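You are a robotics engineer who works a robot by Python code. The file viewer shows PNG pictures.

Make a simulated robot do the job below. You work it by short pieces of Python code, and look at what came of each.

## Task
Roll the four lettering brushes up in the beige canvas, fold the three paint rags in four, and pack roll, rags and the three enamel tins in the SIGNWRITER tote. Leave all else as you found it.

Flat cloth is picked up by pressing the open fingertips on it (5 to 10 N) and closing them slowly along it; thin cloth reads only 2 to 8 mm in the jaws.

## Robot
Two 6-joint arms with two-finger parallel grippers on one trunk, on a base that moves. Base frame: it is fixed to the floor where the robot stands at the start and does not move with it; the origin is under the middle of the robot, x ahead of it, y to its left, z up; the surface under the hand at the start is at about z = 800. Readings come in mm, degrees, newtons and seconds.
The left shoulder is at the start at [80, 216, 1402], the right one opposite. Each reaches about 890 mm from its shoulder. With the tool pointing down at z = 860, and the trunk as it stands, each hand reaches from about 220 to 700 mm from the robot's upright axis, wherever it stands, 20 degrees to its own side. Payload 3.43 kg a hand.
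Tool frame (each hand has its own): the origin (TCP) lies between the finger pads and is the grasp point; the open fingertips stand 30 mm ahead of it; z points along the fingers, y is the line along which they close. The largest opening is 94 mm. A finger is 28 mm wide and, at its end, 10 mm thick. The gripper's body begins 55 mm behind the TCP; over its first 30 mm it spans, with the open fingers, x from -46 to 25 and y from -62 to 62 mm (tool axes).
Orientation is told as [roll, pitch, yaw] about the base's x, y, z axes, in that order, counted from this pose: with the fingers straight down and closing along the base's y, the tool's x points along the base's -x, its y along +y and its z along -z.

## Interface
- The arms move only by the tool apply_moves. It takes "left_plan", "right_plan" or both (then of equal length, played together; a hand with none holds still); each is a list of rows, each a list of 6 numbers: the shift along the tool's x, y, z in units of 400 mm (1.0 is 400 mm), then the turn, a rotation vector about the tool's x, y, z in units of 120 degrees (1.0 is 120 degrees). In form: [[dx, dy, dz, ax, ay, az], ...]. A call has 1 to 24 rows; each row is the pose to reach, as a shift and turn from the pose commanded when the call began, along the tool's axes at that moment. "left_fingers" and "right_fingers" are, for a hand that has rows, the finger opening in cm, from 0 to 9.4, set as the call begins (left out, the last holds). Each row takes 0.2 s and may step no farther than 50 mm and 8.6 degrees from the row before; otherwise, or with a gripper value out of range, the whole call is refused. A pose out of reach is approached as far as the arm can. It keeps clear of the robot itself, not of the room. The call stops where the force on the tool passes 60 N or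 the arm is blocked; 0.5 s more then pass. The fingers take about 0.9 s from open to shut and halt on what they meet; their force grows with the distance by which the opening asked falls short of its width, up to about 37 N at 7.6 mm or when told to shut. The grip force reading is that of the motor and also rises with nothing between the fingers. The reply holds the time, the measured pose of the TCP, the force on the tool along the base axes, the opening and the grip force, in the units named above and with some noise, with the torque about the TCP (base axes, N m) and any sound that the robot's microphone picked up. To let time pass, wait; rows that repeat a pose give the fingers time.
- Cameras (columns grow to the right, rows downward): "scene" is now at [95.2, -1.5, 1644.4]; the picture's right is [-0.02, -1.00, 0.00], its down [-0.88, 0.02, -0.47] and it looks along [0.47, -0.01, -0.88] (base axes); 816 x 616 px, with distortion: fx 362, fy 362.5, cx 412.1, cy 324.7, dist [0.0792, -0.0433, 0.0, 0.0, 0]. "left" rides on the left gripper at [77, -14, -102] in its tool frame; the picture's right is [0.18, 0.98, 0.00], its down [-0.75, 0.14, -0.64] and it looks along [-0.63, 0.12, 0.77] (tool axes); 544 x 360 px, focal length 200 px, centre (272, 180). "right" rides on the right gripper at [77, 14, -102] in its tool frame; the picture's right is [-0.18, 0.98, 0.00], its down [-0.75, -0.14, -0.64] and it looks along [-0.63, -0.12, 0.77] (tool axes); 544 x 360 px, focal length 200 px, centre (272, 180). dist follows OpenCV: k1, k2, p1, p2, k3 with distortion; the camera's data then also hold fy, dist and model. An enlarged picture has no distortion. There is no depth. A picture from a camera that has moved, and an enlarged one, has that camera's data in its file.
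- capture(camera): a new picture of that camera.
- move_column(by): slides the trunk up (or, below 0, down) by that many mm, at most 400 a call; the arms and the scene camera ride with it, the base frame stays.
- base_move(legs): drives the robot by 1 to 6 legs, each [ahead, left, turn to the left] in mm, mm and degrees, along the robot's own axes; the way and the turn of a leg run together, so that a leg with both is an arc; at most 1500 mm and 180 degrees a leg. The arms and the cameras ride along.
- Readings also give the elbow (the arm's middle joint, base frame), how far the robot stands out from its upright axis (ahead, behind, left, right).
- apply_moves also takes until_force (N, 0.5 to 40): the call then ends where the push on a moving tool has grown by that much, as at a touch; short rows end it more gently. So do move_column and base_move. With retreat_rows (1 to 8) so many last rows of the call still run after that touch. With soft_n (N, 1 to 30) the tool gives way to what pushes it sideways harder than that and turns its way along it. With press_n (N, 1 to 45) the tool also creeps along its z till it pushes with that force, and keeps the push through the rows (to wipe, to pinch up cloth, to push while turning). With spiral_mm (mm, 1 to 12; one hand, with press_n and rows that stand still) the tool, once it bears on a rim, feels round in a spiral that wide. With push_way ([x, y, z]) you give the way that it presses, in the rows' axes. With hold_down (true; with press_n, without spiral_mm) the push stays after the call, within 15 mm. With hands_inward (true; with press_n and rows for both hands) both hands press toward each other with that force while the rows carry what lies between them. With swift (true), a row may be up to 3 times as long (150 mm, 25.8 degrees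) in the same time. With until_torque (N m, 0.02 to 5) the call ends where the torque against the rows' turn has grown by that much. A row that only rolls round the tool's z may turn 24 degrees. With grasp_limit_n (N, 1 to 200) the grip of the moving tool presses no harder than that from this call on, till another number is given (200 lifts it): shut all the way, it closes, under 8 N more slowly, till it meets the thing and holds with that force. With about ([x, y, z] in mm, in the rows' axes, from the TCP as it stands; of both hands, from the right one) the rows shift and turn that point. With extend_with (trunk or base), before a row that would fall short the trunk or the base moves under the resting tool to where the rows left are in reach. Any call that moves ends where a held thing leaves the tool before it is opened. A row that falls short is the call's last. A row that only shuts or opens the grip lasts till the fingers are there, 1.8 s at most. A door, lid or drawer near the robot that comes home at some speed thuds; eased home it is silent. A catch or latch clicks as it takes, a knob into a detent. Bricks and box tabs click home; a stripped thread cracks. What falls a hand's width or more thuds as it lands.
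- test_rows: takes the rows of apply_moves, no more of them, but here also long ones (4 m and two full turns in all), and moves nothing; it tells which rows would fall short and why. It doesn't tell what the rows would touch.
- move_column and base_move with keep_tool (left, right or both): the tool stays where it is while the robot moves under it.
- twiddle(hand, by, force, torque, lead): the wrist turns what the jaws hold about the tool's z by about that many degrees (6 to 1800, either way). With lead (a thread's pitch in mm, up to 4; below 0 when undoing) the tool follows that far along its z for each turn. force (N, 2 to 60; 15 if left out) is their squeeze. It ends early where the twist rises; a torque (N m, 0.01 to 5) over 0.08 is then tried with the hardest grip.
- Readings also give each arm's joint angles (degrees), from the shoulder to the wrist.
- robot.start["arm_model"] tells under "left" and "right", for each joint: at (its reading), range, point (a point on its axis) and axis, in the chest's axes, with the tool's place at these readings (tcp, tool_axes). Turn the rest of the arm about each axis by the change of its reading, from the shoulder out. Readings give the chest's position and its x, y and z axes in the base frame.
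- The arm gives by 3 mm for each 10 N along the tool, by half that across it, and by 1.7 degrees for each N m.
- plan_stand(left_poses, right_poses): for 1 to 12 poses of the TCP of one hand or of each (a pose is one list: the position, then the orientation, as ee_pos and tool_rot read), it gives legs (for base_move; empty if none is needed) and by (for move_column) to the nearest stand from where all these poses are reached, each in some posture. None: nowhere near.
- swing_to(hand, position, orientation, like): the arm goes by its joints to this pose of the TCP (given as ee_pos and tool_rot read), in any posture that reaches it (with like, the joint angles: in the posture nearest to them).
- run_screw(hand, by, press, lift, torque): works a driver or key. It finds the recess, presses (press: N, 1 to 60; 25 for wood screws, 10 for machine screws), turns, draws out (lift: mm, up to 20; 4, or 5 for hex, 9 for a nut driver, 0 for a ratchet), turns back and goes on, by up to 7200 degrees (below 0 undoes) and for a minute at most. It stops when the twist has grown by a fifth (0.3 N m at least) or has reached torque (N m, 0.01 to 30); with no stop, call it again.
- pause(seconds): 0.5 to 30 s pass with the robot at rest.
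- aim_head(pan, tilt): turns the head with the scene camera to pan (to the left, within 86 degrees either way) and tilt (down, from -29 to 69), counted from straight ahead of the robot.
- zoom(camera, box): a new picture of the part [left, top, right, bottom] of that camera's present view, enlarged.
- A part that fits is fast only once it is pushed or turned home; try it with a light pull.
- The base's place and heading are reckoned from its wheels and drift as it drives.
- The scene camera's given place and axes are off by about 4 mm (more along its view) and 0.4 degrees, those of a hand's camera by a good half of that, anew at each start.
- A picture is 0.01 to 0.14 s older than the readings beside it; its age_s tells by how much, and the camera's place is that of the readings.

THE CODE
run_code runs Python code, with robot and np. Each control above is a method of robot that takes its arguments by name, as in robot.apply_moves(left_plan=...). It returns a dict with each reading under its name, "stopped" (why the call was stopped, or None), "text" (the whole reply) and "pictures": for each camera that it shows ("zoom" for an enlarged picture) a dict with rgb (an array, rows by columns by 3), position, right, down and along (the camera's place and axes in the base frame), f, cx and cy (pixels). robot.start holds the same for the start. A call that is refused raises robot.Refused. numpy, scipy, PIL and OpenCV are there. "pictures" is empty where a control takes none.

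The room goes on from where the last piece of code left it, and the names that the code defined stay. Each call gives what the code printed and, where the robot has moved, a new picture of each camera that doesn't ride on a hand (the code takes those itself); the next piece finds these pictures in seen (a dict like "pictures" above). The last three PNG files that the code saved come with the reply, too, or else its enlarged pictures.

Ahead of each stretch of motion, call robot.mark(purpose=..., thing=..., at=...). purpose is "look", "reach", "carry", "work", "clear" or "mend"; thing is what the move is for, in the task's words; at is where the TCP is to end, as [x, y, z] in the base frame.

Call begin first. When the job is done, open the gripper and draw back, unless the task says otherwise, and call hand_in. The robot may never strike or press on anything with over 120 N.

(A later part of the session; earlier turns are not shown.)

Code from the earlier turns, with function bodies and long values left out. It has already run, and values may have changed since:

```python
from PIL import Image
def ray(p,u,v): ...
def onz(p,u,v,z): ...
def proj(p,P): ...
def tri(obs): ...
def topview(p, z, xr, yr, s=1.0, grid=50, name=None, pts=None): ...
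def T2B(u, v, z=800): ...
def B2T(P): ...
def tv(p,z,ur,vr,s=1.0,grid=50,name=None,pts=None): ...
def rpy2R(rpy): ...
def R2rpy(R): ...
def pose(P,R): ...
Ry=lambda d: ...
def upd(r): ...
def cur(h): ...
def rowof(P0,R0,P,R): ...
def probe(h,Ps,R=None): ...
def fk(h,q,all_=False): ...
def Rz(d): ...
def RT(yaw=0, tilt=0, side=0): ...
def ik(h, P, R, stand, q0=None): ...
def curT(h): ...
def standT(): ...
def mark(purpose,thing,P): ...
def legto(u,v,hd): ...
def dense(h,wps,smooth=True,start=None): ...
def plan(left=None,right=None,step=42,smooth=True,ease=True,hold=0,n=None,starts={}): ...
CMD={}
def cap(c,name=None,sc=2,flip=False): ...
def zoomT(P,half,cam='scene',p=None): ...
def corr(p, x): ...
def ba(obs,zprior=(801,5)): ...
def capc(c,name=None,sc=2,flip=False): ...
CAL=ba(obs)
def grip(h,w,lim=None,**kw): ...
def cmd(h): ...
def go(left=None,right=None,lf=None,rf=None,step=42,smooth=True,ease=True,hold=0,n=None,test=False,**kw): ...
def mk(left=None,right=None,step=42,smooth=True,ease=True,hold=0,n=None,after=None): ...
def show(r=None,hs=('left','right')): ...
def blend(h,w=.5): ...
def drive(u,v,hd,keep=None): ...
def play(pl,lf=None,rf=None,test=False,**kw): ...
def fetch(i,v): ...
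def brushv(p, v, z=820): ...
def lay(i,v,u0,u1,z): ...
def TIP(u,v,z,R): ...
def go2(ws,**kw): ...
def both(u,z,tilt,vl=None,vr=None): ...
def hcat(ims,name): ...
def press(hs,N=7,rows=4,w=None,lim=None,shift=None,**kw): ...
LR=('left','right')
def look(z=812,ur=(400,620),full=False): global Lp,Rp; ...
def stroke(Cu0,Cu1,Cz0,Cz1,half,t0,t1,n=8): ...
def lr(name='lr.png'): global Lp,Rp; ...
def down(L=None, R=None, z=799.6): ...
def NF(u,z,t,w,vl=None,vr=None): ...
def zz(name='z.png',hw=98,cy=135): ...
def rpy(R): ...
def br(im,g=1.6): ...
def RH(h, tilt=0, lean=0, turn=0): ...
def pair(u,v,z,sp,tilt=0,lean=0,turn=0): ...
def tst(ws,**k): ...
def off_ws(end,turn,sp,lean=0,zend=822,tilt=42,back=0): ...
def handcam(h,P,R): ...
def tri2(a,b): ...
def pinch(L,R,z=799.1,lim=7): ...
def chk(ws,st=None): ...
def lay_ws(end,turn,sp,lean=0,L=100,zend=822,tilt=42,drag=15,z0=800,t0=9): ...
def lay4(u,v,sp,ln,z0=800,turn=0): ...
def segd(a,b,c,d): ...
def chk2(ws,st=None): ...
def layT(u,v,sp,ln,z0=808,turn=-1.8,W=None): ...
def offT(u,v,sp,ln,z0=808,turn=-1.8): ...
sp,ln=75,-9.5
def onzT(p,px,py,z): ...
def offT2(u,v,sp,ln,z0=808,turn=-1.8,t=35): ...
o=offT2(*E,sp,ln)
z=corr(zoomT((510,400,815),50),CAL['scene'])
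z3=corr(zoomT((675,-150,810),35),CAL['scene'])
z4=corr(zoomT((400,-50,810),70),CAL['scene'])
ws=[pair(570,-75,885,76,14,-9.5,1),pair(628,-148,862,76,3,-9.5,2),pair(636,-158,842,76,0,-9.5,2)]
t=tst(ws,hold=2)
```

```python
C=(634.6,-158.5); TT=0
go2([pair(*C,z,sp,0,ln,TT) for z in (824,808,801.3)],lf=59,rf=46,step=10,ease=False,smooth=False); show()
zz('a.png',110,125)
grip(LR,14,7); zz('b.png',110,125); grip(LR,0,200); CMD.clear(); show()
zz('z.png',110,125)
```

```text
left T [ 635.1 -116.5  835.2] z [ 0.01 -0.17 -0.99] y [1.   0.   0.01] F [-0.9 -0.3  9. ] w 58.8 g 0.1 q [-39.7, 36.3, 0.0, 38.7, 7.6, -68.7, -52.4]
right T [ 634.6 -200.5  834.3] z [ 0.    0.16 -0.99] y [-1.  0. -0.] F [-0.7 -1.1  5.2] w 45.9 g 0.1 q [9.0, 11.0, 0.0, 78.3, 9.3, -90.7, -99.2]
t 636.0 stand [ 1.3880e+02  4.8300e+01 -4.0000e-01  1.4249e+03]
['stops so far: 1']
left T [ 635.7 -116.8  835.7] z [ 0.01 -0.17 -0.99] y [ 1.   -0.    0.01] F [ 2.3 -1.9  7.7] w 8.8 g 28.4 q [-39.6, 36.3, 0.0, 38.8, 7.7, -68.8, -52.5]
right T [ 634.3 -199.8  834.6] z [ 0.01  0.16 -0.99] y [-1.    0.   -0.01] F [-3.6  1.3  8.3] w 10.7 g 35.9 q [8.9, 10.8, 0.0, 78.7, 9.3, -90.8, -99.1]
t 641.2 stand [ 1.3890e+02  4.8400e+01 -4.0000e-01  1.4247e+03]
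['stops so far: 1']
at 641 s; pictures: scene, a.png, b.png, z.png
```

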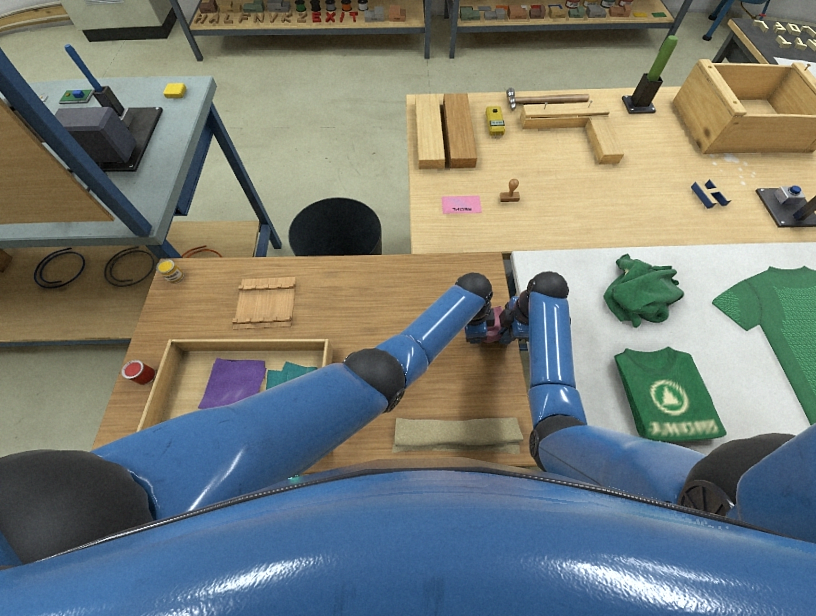

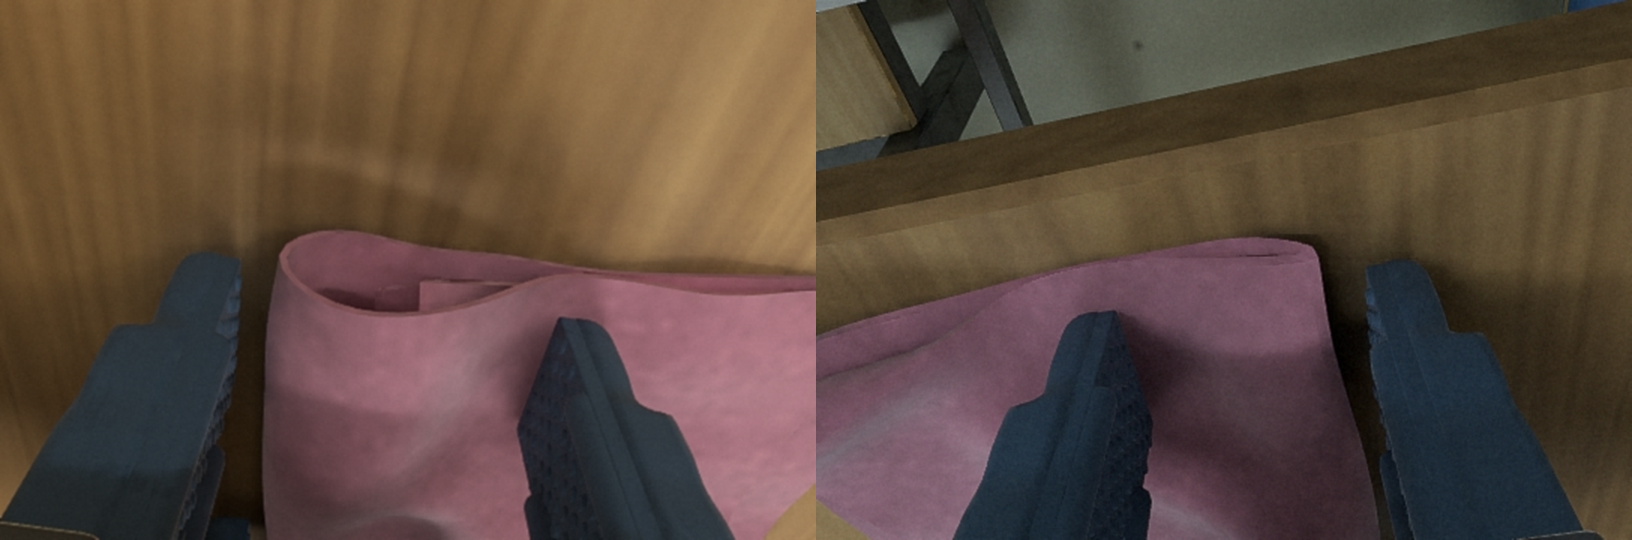

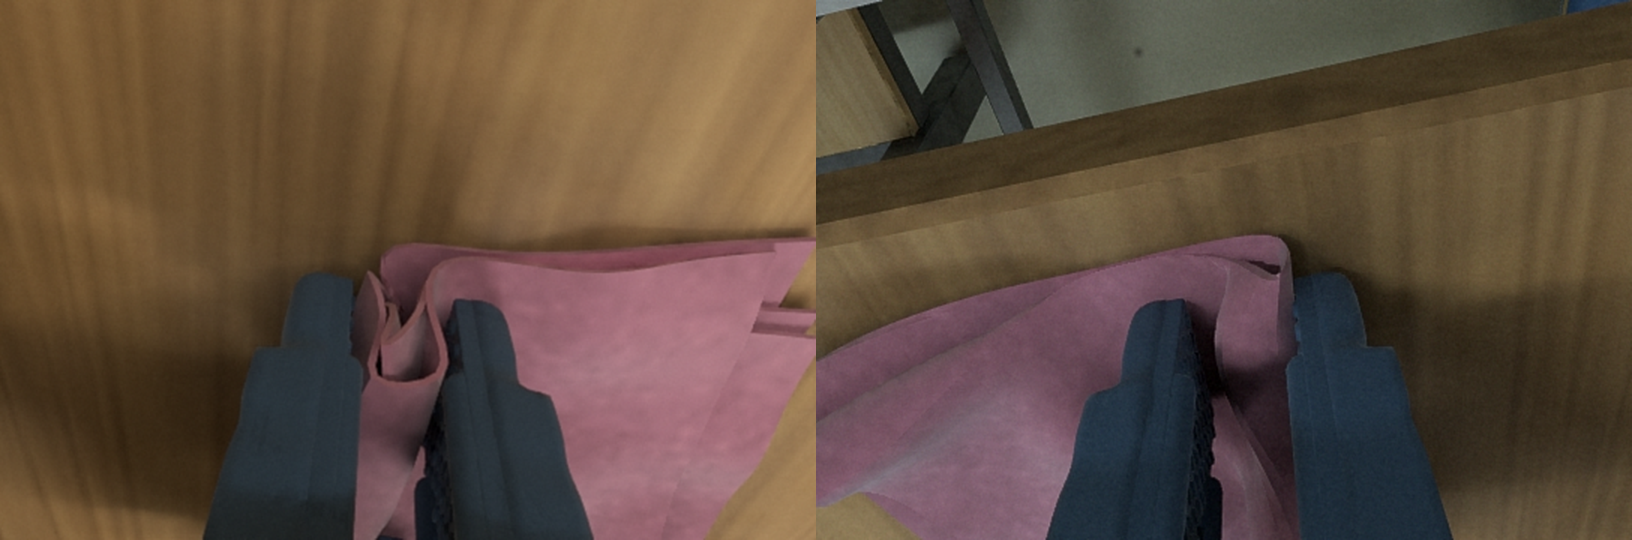

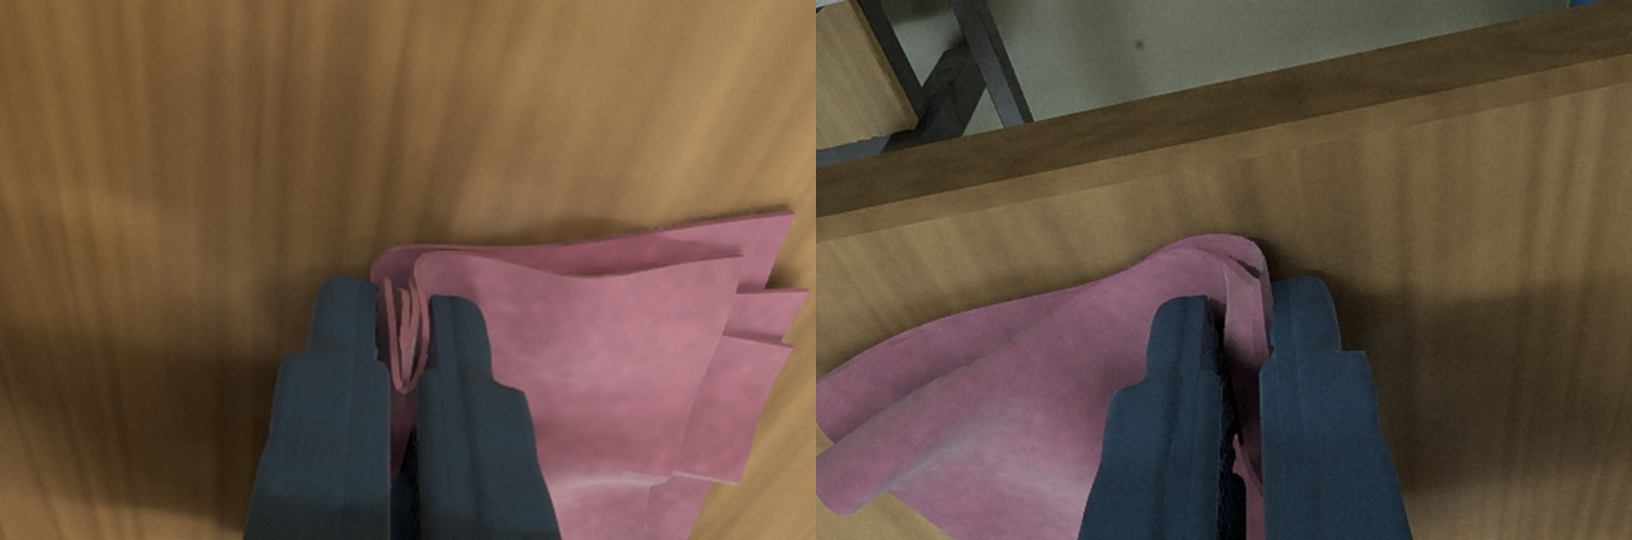

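```python
zl=corr(robot.zoom(camera='left',box=[217,60,427,200])['pictures']['zoom'],CAL['left']); zr=corr(robot.zoom(camera='right',box=[117,60,327,200])['pictures']['zoom'],CAL['right'])
hcat([tv(p,804,(600,770),(-240,-70),4.3,10) for p in (zl,zr)],'b.png')
zl2=robot.zoom(camera='left',box=[250,115,310,160])['pictures']['zoom']
Image.fromarray(zl2['rgb']).resize((1100,760),Image.LANCZOS).point(lambda x:min(255,int(255*(x/255)**.7))).save('a.png')
```

```text
at 641 s; pictures: b.png, a.png
```

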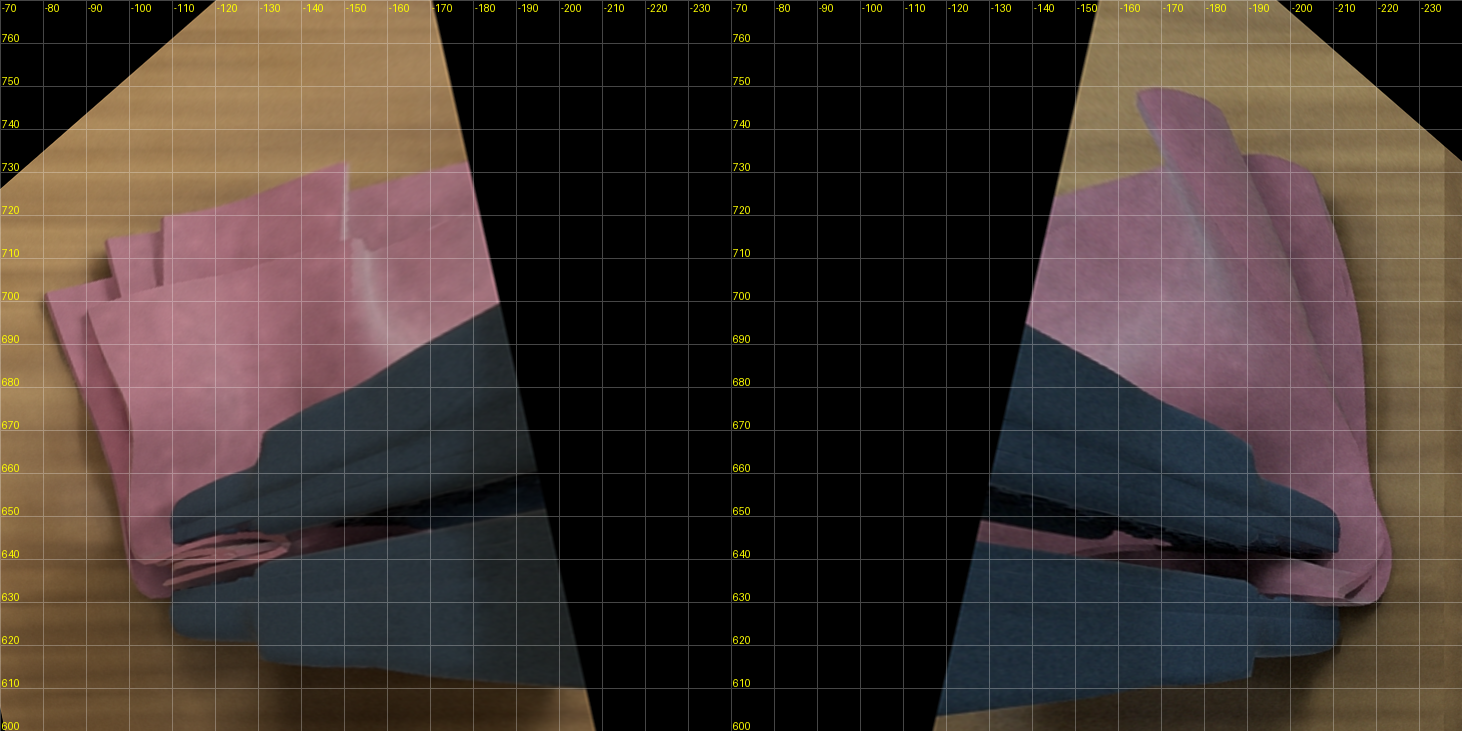

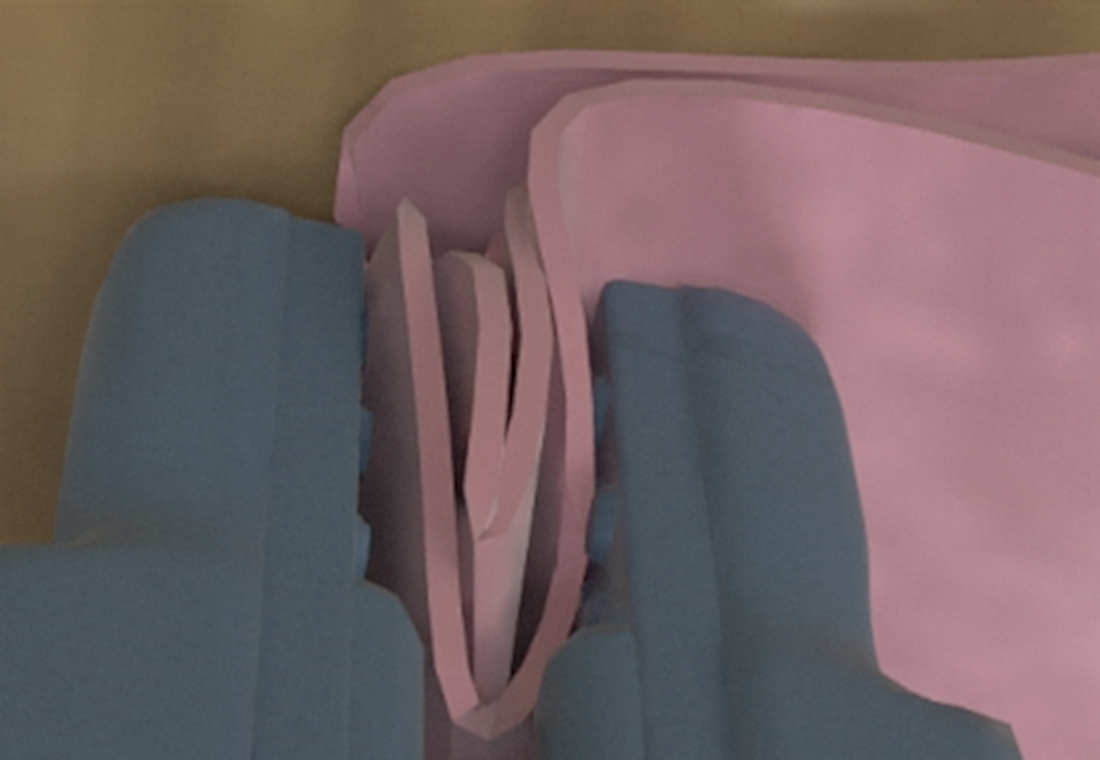

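```python
mark('carry','pink paint rag',(475,520,862))
s=standT()
ws=[pair(636,-158.5,820,sp,0,ln,0),pair(644,-158,862,sp,2,ln,0),pair(646,-152,912,sp,7,ln,0),pair(634,-85,965,sp,15,ln,-1),pair(s[0]+445,s[1]+15,992,sp,21,ln,-1.8)]
chk2(ws)
t=tst(ws,hold=2,step=30); print(t)
if t.startswith('every'):
    go2(ws[:3],step=17); zz('a.png',110,105); go2(ws[3:],step=28); show(); zz('z.png',110,105)
    z2=corr(zoomT((590,60,930),45),CAL['scene']); Image.fromarray(z2['rgb']).save('b.png')
```

```text
-39 el  45 w  -73 r  -52 e   0 |    9 el  81 w  -94 r  -99 e   0 |  foreL-handR 157 foreR-handL 155 fore-fore 157
 -39 el  57 w  -81 r  -51 e   0 |    9 el  89 w  -99 r  -98 e   0 |  foreL-handR 155 foreR-handL 154 fore-fore 156
 -40 el  72 w  -89 r  -50 e   0 |    8 el 100 w -103 r  -96 e   0 |  foreL-handR 150 foreR-handL 148 fore-fore 151
 -37 el  97 w  -97 r  -55 e   0 |   -2 el 116 w -104 r  -86 e   0 |  foreL-handR 147 foreR-handL 149 fore-fore 150
 -23 el 126 w -101 r  -70 e   0 |  -30 el 124 w -101 r  -62 e   0 |  foreL-handR 148 foreR-handL 149 fore-fore 150
every row is in reach
left T [ 574.6  106.5 1018.4] z [ 0.34 -0.18 -0.92] y [ 0.94 -0.02  0.35] F [-1.1 -3.8 -2. ] w 7.6 g 24.7 q [-22.9, -1.9, 0.0, 125.8, 1.7, -101.2, -69.4]
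right T [ 572.8   22.3 1018.6] z [ 0.36  0.16 -0.92] y [-0.93  0.03 -0.36] F [-1.8  1.8  1.2] w 3.9 g 37.6 q [-29.2, 0.0, 0.0, 123.6, -1.9, -100.6, -61.8]
t 646.1 stand [ 1.3890e+02  4.8400e+01 -4.0000e-01  1.4246e+03]
['stops so far: 1']
at 646 s; pictures: scene, a.png, z.png, b.png
```

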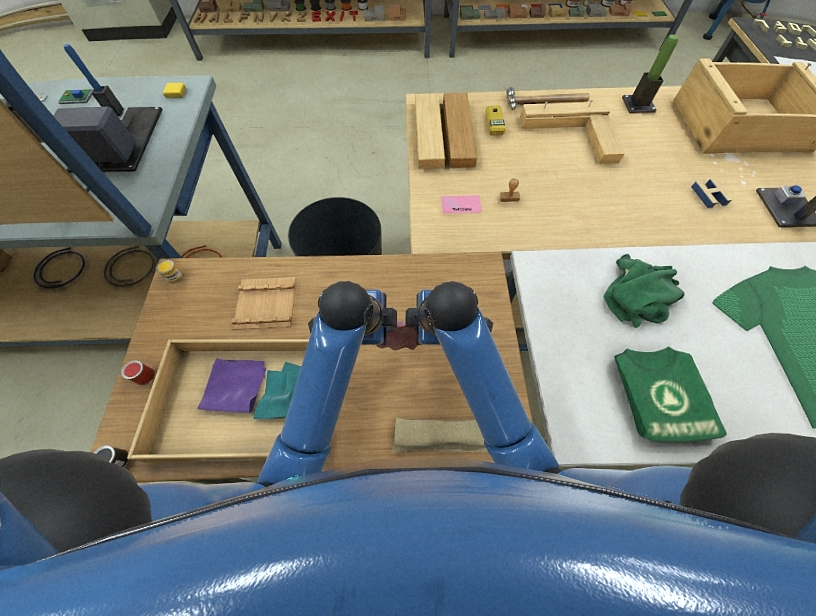

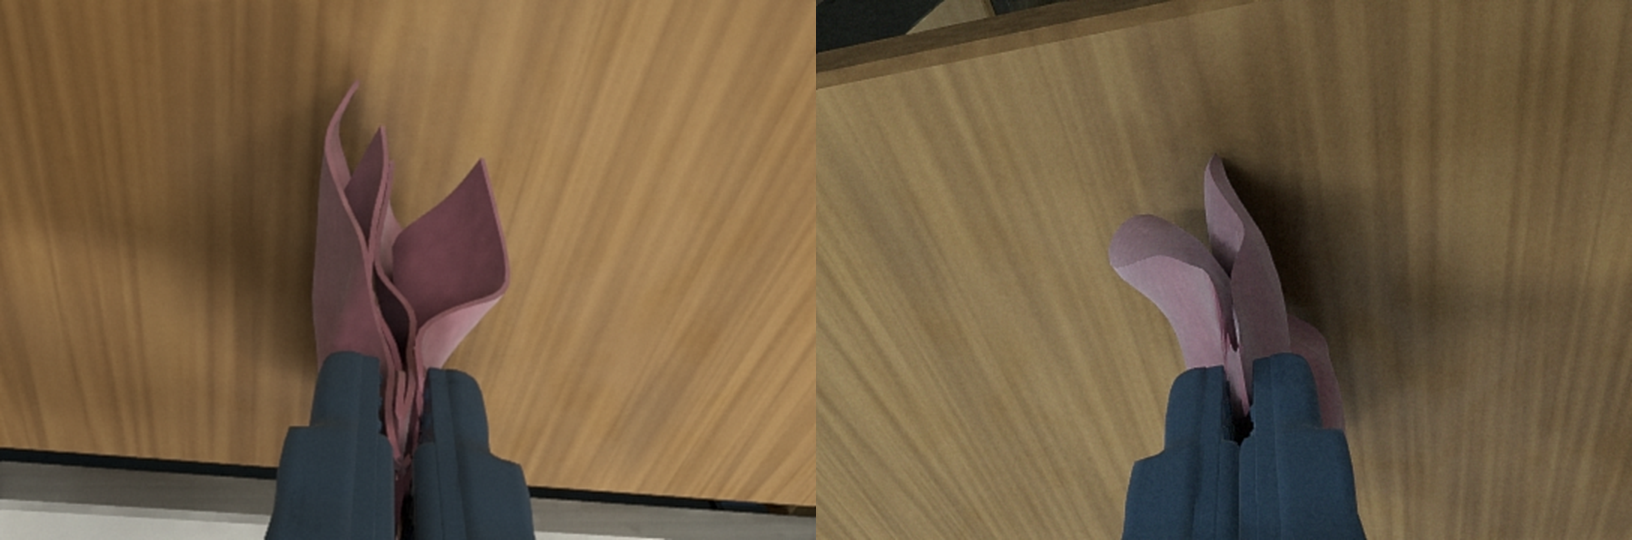

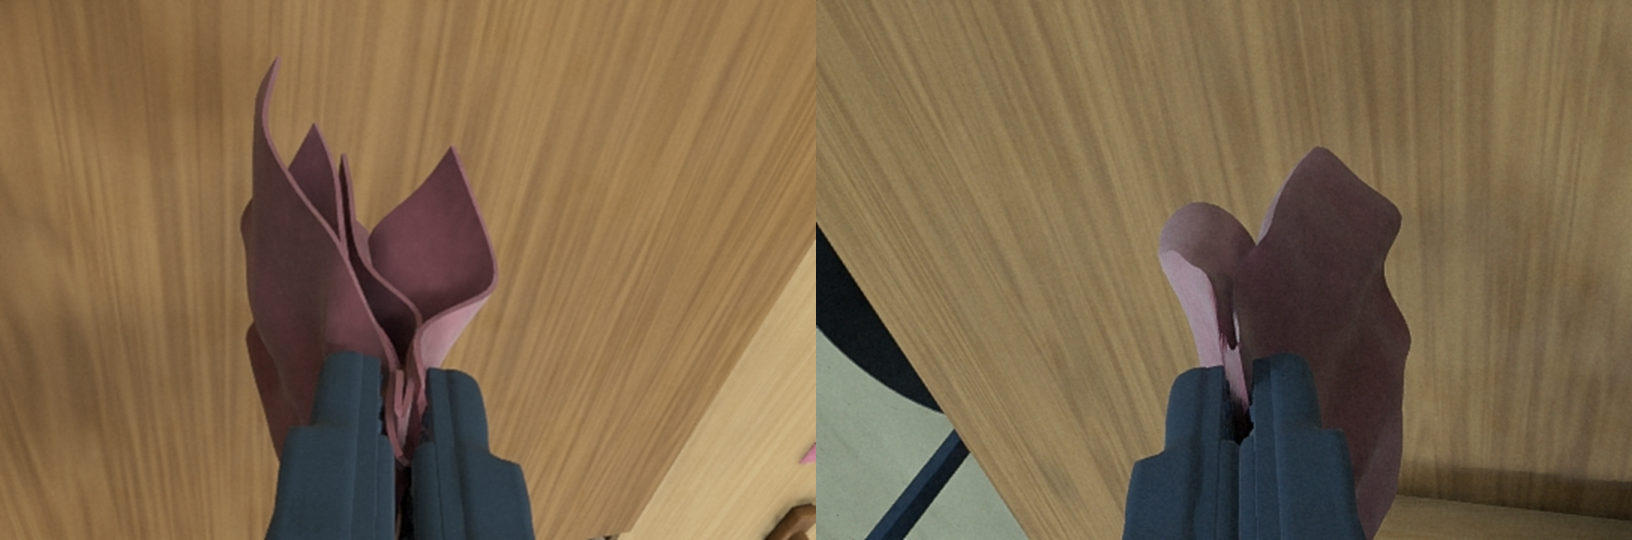

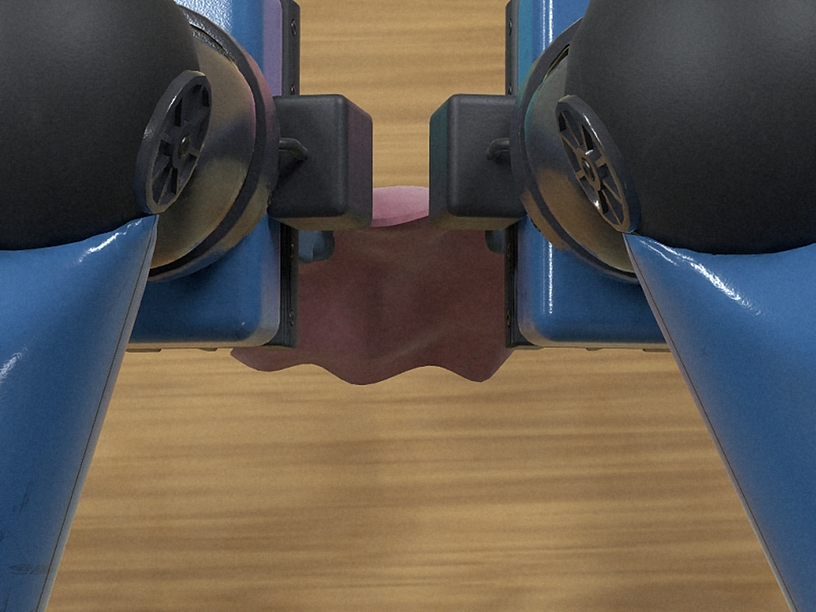

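```python
Lp=capc('left'); Rp=capc('right')
def zpx(x,y,cx,hw,cy): return cx-hw+x/816*2*hw, cy-hw*2/3+y/540*hw*4/3
print(tri2(ray(Lp,*zpx(277,58,277,110,105)),ray(z2,232,352)))
print(tri2(ray(Rp,*zpx(1400-816,215,267,110,105)),ray(z2,483,381)))
print(tri2(ray(Rp,*zpx(1408-816,338,267,110,105)),ray(z2,362,384)))
print(tri2(ray(Lp,*zpx(242,212,277,110,105)),ray(z2,272,371)))
for zc in (880,900,920): print(zc,B2T(onz(Lp,*zpx(452,148,277,110,105),zc)).round(),B2T(onz(Rp,*zpx(1160-816,240,267,110,105),zc)).round())
```

```text
(array([587.2, 128.4, 882.1]), 1.3)
(array([577.3,  41.5, 875.1]), 2.8)
(array([576.2,  83.8, 878.1]), 3.0)
(array([566.4, 109.9, 921.5]), 9.4)
880 [644. 106. 880.] [660.  44. 880.]
900 [634. 115. 900.] [648.  34. 900.]
920 [624. 123. 920.] [635.  23. 920.]
at 646 s; pictures: none, as the robot has not moved
```

```python
drive(110,465,0); show(); lr('c.png')
hcat([tv(p,862,(330,660),(220,660),1.8,50) for p in (Lp,Rp)],'b.png')
z=corr(zoomT((500,440,830),100),CAL['scene']); tv(z,814,(330,660),(220,760),2.2,50,'a.png')
```

```text
left T [ 547.5  521.4 1018. ] z [ 0.34 -0.18 -0.92] y [ 0.94 -0.02  0.35] F [ 1.4 -2.8 -0.6] w 7.6 g 24.0 q [-23.0, -1.9, 0.0, 125.8, 1.6, -101.2, -69.3]
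right T [ 546.   437.2 1018.4] z [ 0.36  0.16 -0.92] y [-0.93  0.03 -0.36] F [-1.1  3.6  0. ] w 3.9 g 36.5 q [-29.2, 0.0, 0.0, 123.6, -1.9, -100.7, -61.8]
t 649.9 stand [1.0910e+02 4.6420e+02 1.0000e-01 1.4246e+03]
['stops so far: 1']
at 650 s; pictures: scene, c.png, b.png, a.png
```

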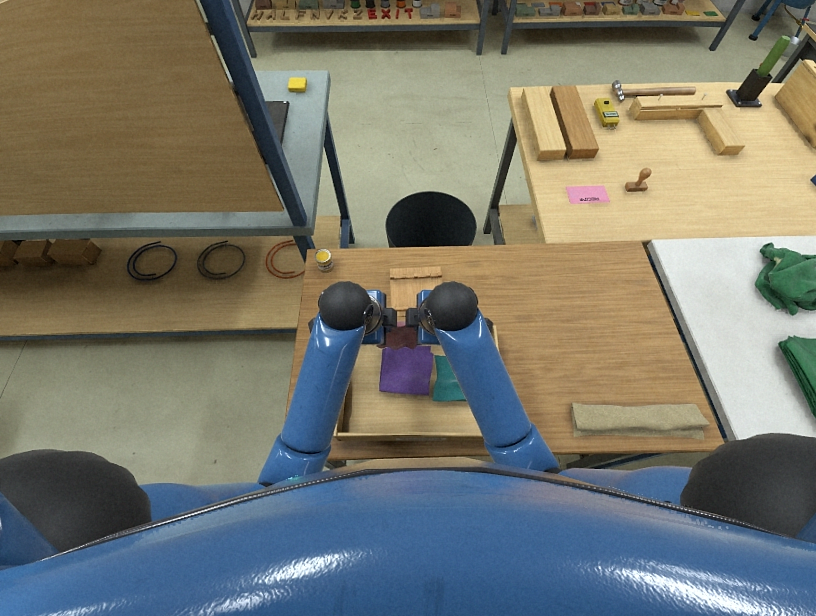

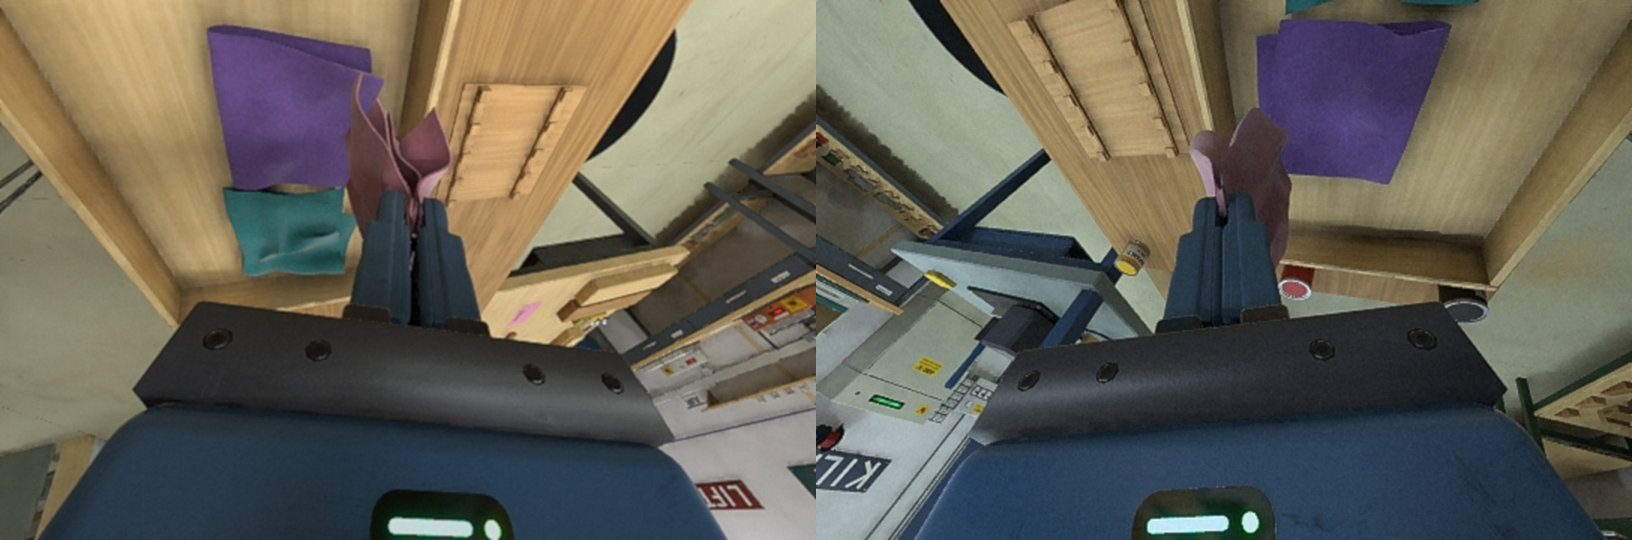

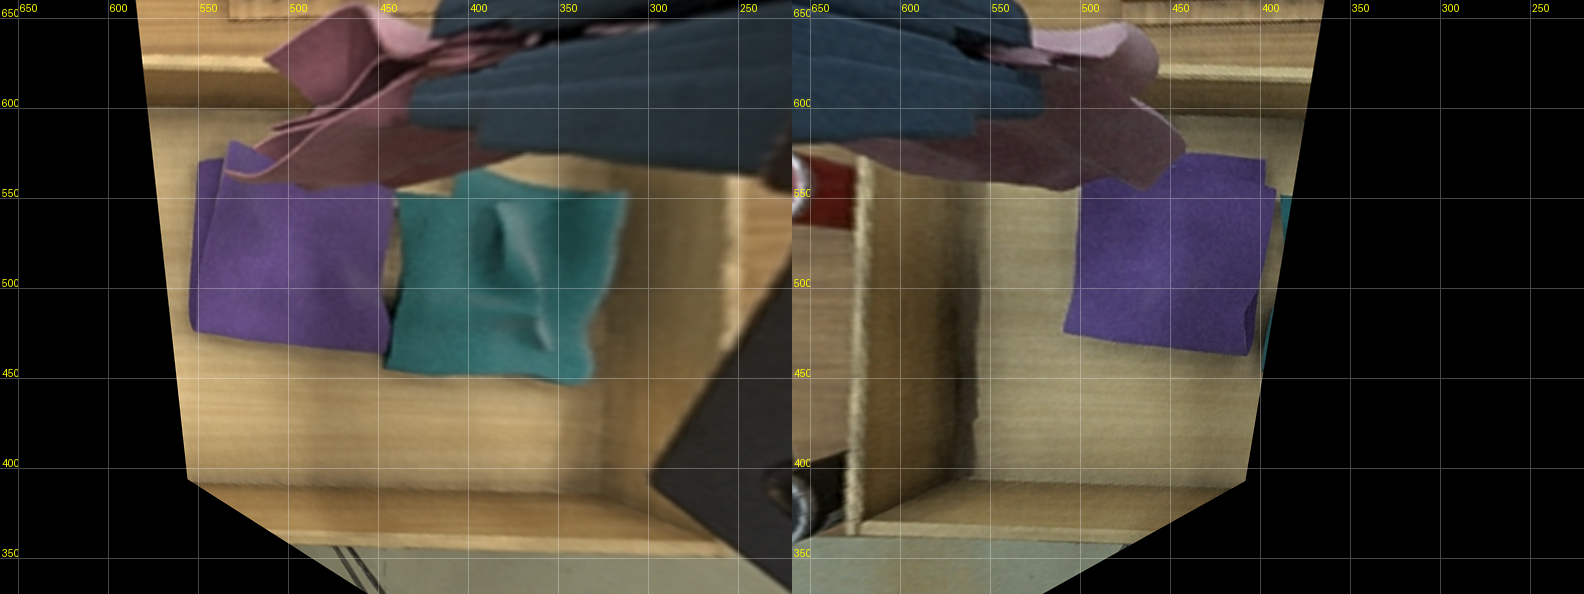

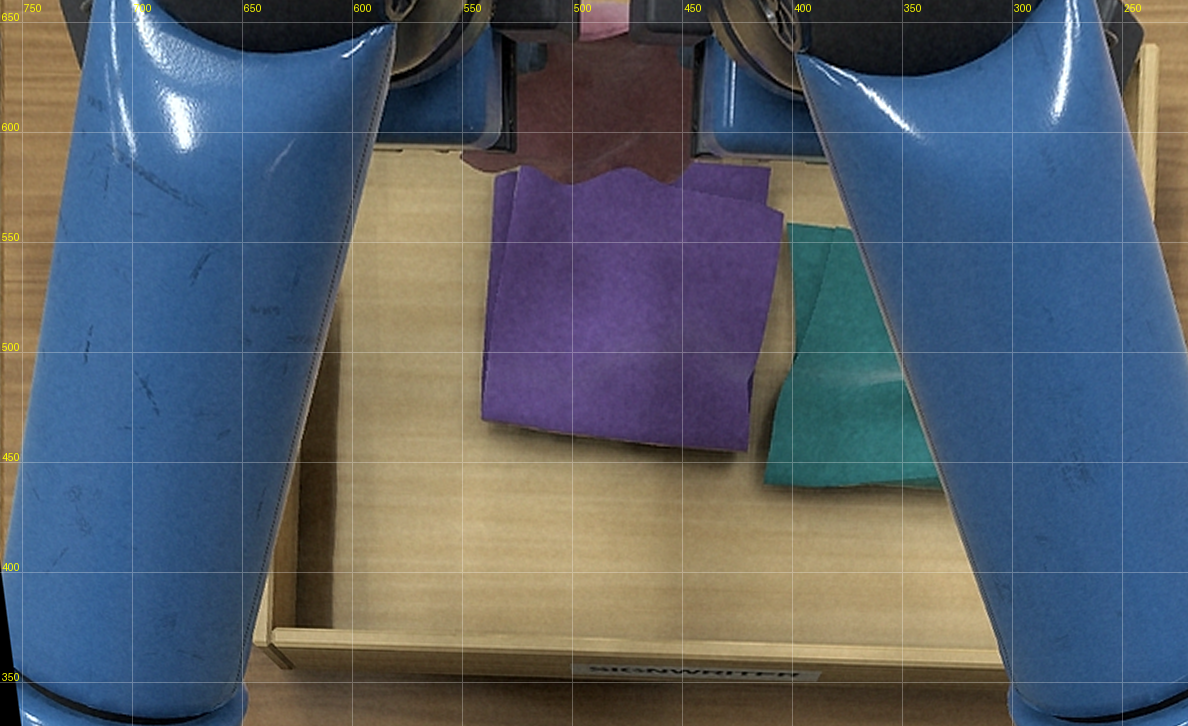

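```python
E=(492,468)
W=((118,178,23),(157,160,25),(156,140,29),(120,118,35),(80,90,41),(42,62,44),(14,44,45),(0,37,45))
w=layT(*E,sp,ln,W=W); o=offT(*E,sp,ln,z0=819)
chk2([w[1],w[-1],o[-2],o[-1]])
t=tst(w+o,hold=2,step=40,ease=False); print(t)
if t.startswith('every'):
    go2(w,step=18); show(); lr('b.png'); zz('z.png',110,125)
    z=corr(zoomT((540,470,815),40),CAL['scene']); tv(z,818,(440,640),(370,580),4.2,50,'a.png')
```

```text
-21 el 108 w  -90 r  -73 e   0 |  -21 el 109 w  -90 r  -69 e   0 |  foreL-handR 151 foreR-handL 152 fore-fore 153
 -43 el 109 w  -45 r  -40 e   0 |  -47 el 108 w  -50 r  -31 e   0 |  foreL-handR 153 foreR-handL 153 fore-fore 155
 -48 el 117 w  -53 r  -38 e   0 |  -53 el 116 w  -58 r  -29 e   0 |  foreL-handR 153 foreR-handL 153 fore-fore 155
 -44 el 126 w  -66 r  -48 e   0 |  -49 el 125 w  -69 r  -40 e   0 |  foreL-handR 153 foreR-handL 152 fore-fore 155
every row is in reach
left T [472.7 509.9 865.9] z [ 0.69 -0.18 -0.7 ] y [ 0.71 -0.02  0.7 ] F [-0.4 -0.8  0.6] w 7.3 g 23.4 q [-43.2, -25.3, 0.0, 108.9, -28.6, -45.5, -38.8]
right T [469.6 426.  866. ] z [ 0.7   0.15 -0.7 ] y [-0.71  0.02 -0.7 ] F [-2.1  2.5  1.9] w 3.6 g 36.5 q [-47.7, -23.8, 0.0, 108.0, -32.9, -49.4, -30.9]
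t 654.3 stand [ 109.   464.1    0.  1424.6]
['stops so far: 1']
at 654 s; pictures: scene, b.png, z.png, a.png
```

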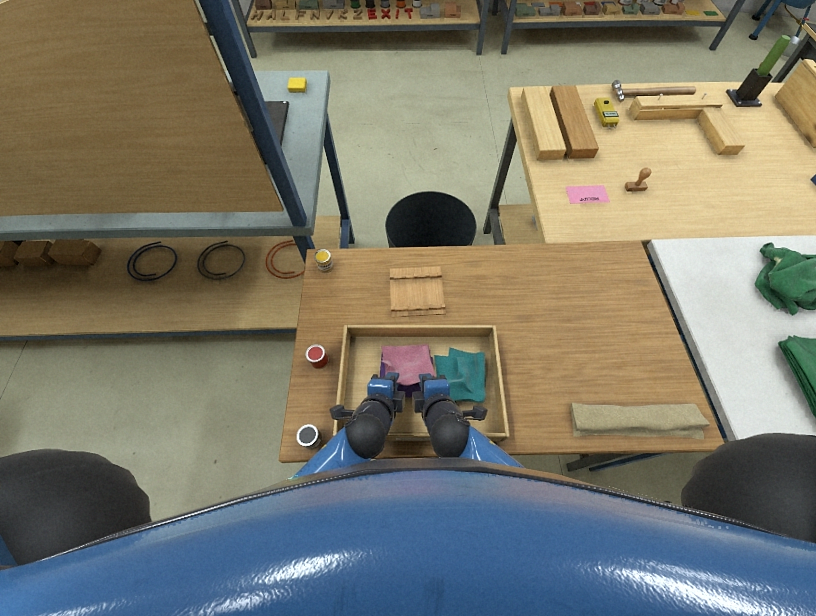

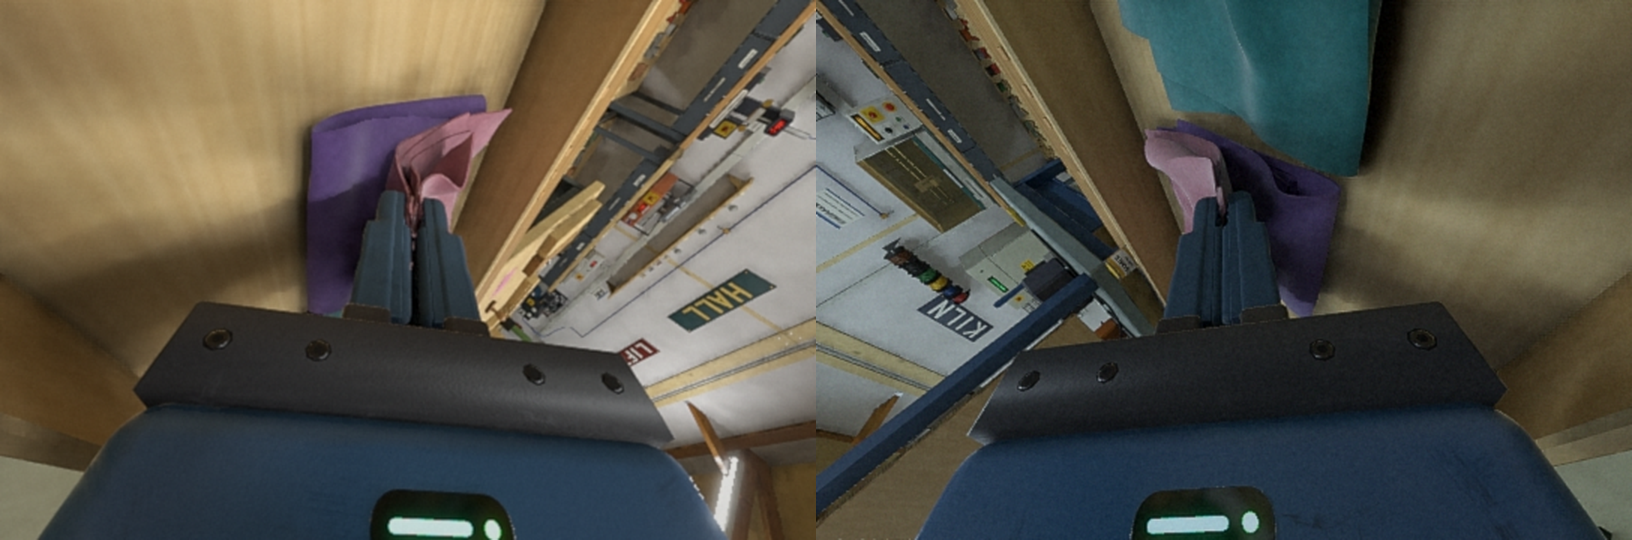

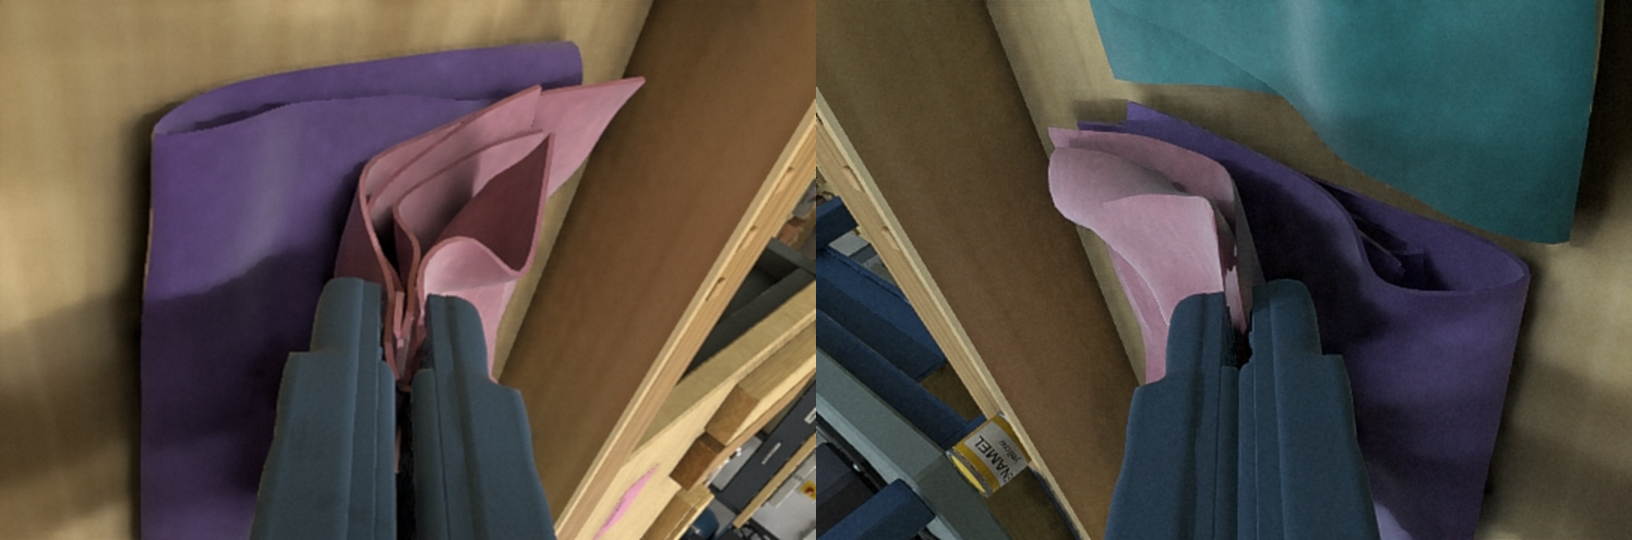

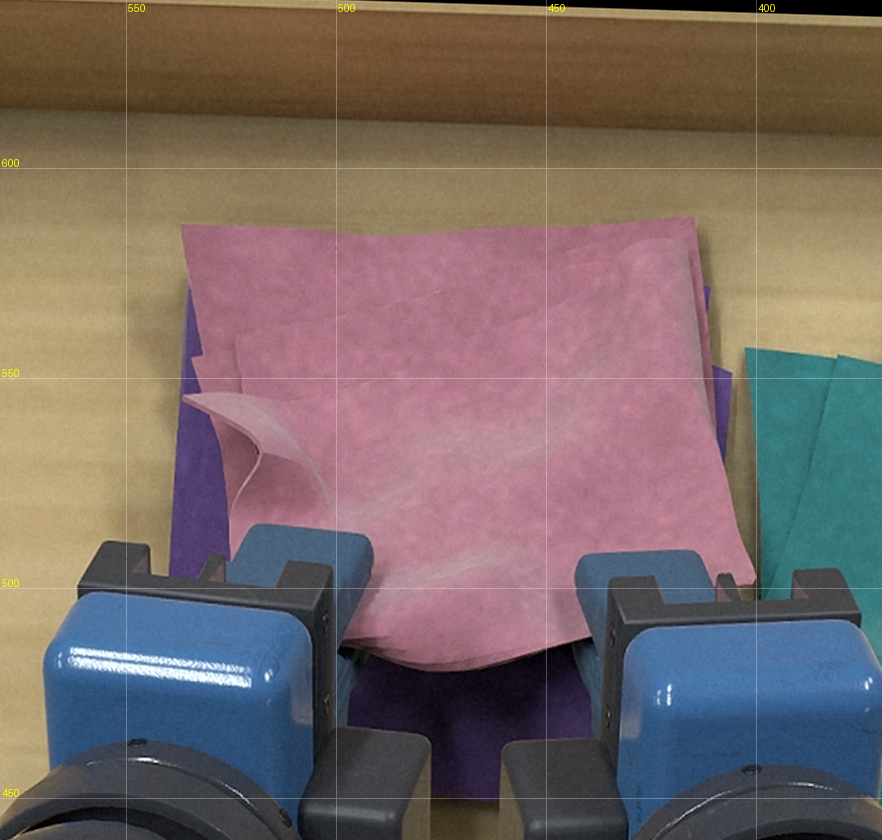

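```python
mark('clear','pink paint rag',o[-1][0][0])
go([cmd('left')],[cmd('right')],lf=26,rf=24,n=1,hold=1,grasp_limit_n=200)
go2(o[:2],step=16,ease=False); show(); zz('z.png',130,110); lr('b.png')
z=corr(zoomT((540,470,815),40),CAL['scene']); tv(z,818,(440,640),(370,580),4.2,50,'a.png')
```

```text
left T [442.1 512.2 896.2] z [ 0.66 -0.19 -0.72] y [ 0.73 -0.03  0.68] F [-2.1  0.4  0. ] w 26.4 g 0.0 q [-48.3, -29.4, 0.0, 117.7, -27.8, -52.9, -37.4]
right T [440.5 426.8 895.9] z [ 0.68  0.14 -0.72] y [-0.73  0.02 -0.68] F [-1.5  0.4 -0.1] w 23.6 g 0.1 q [-53.8, -26.9, 0.0, 116.2, -32.7, -58.3, -28.6]
t 656.9 stand [ 109.   464.1    0.  1424.6]
['stops so far: 1']
at 657 s; pictures: scene, z.png, b.png, a.png
```

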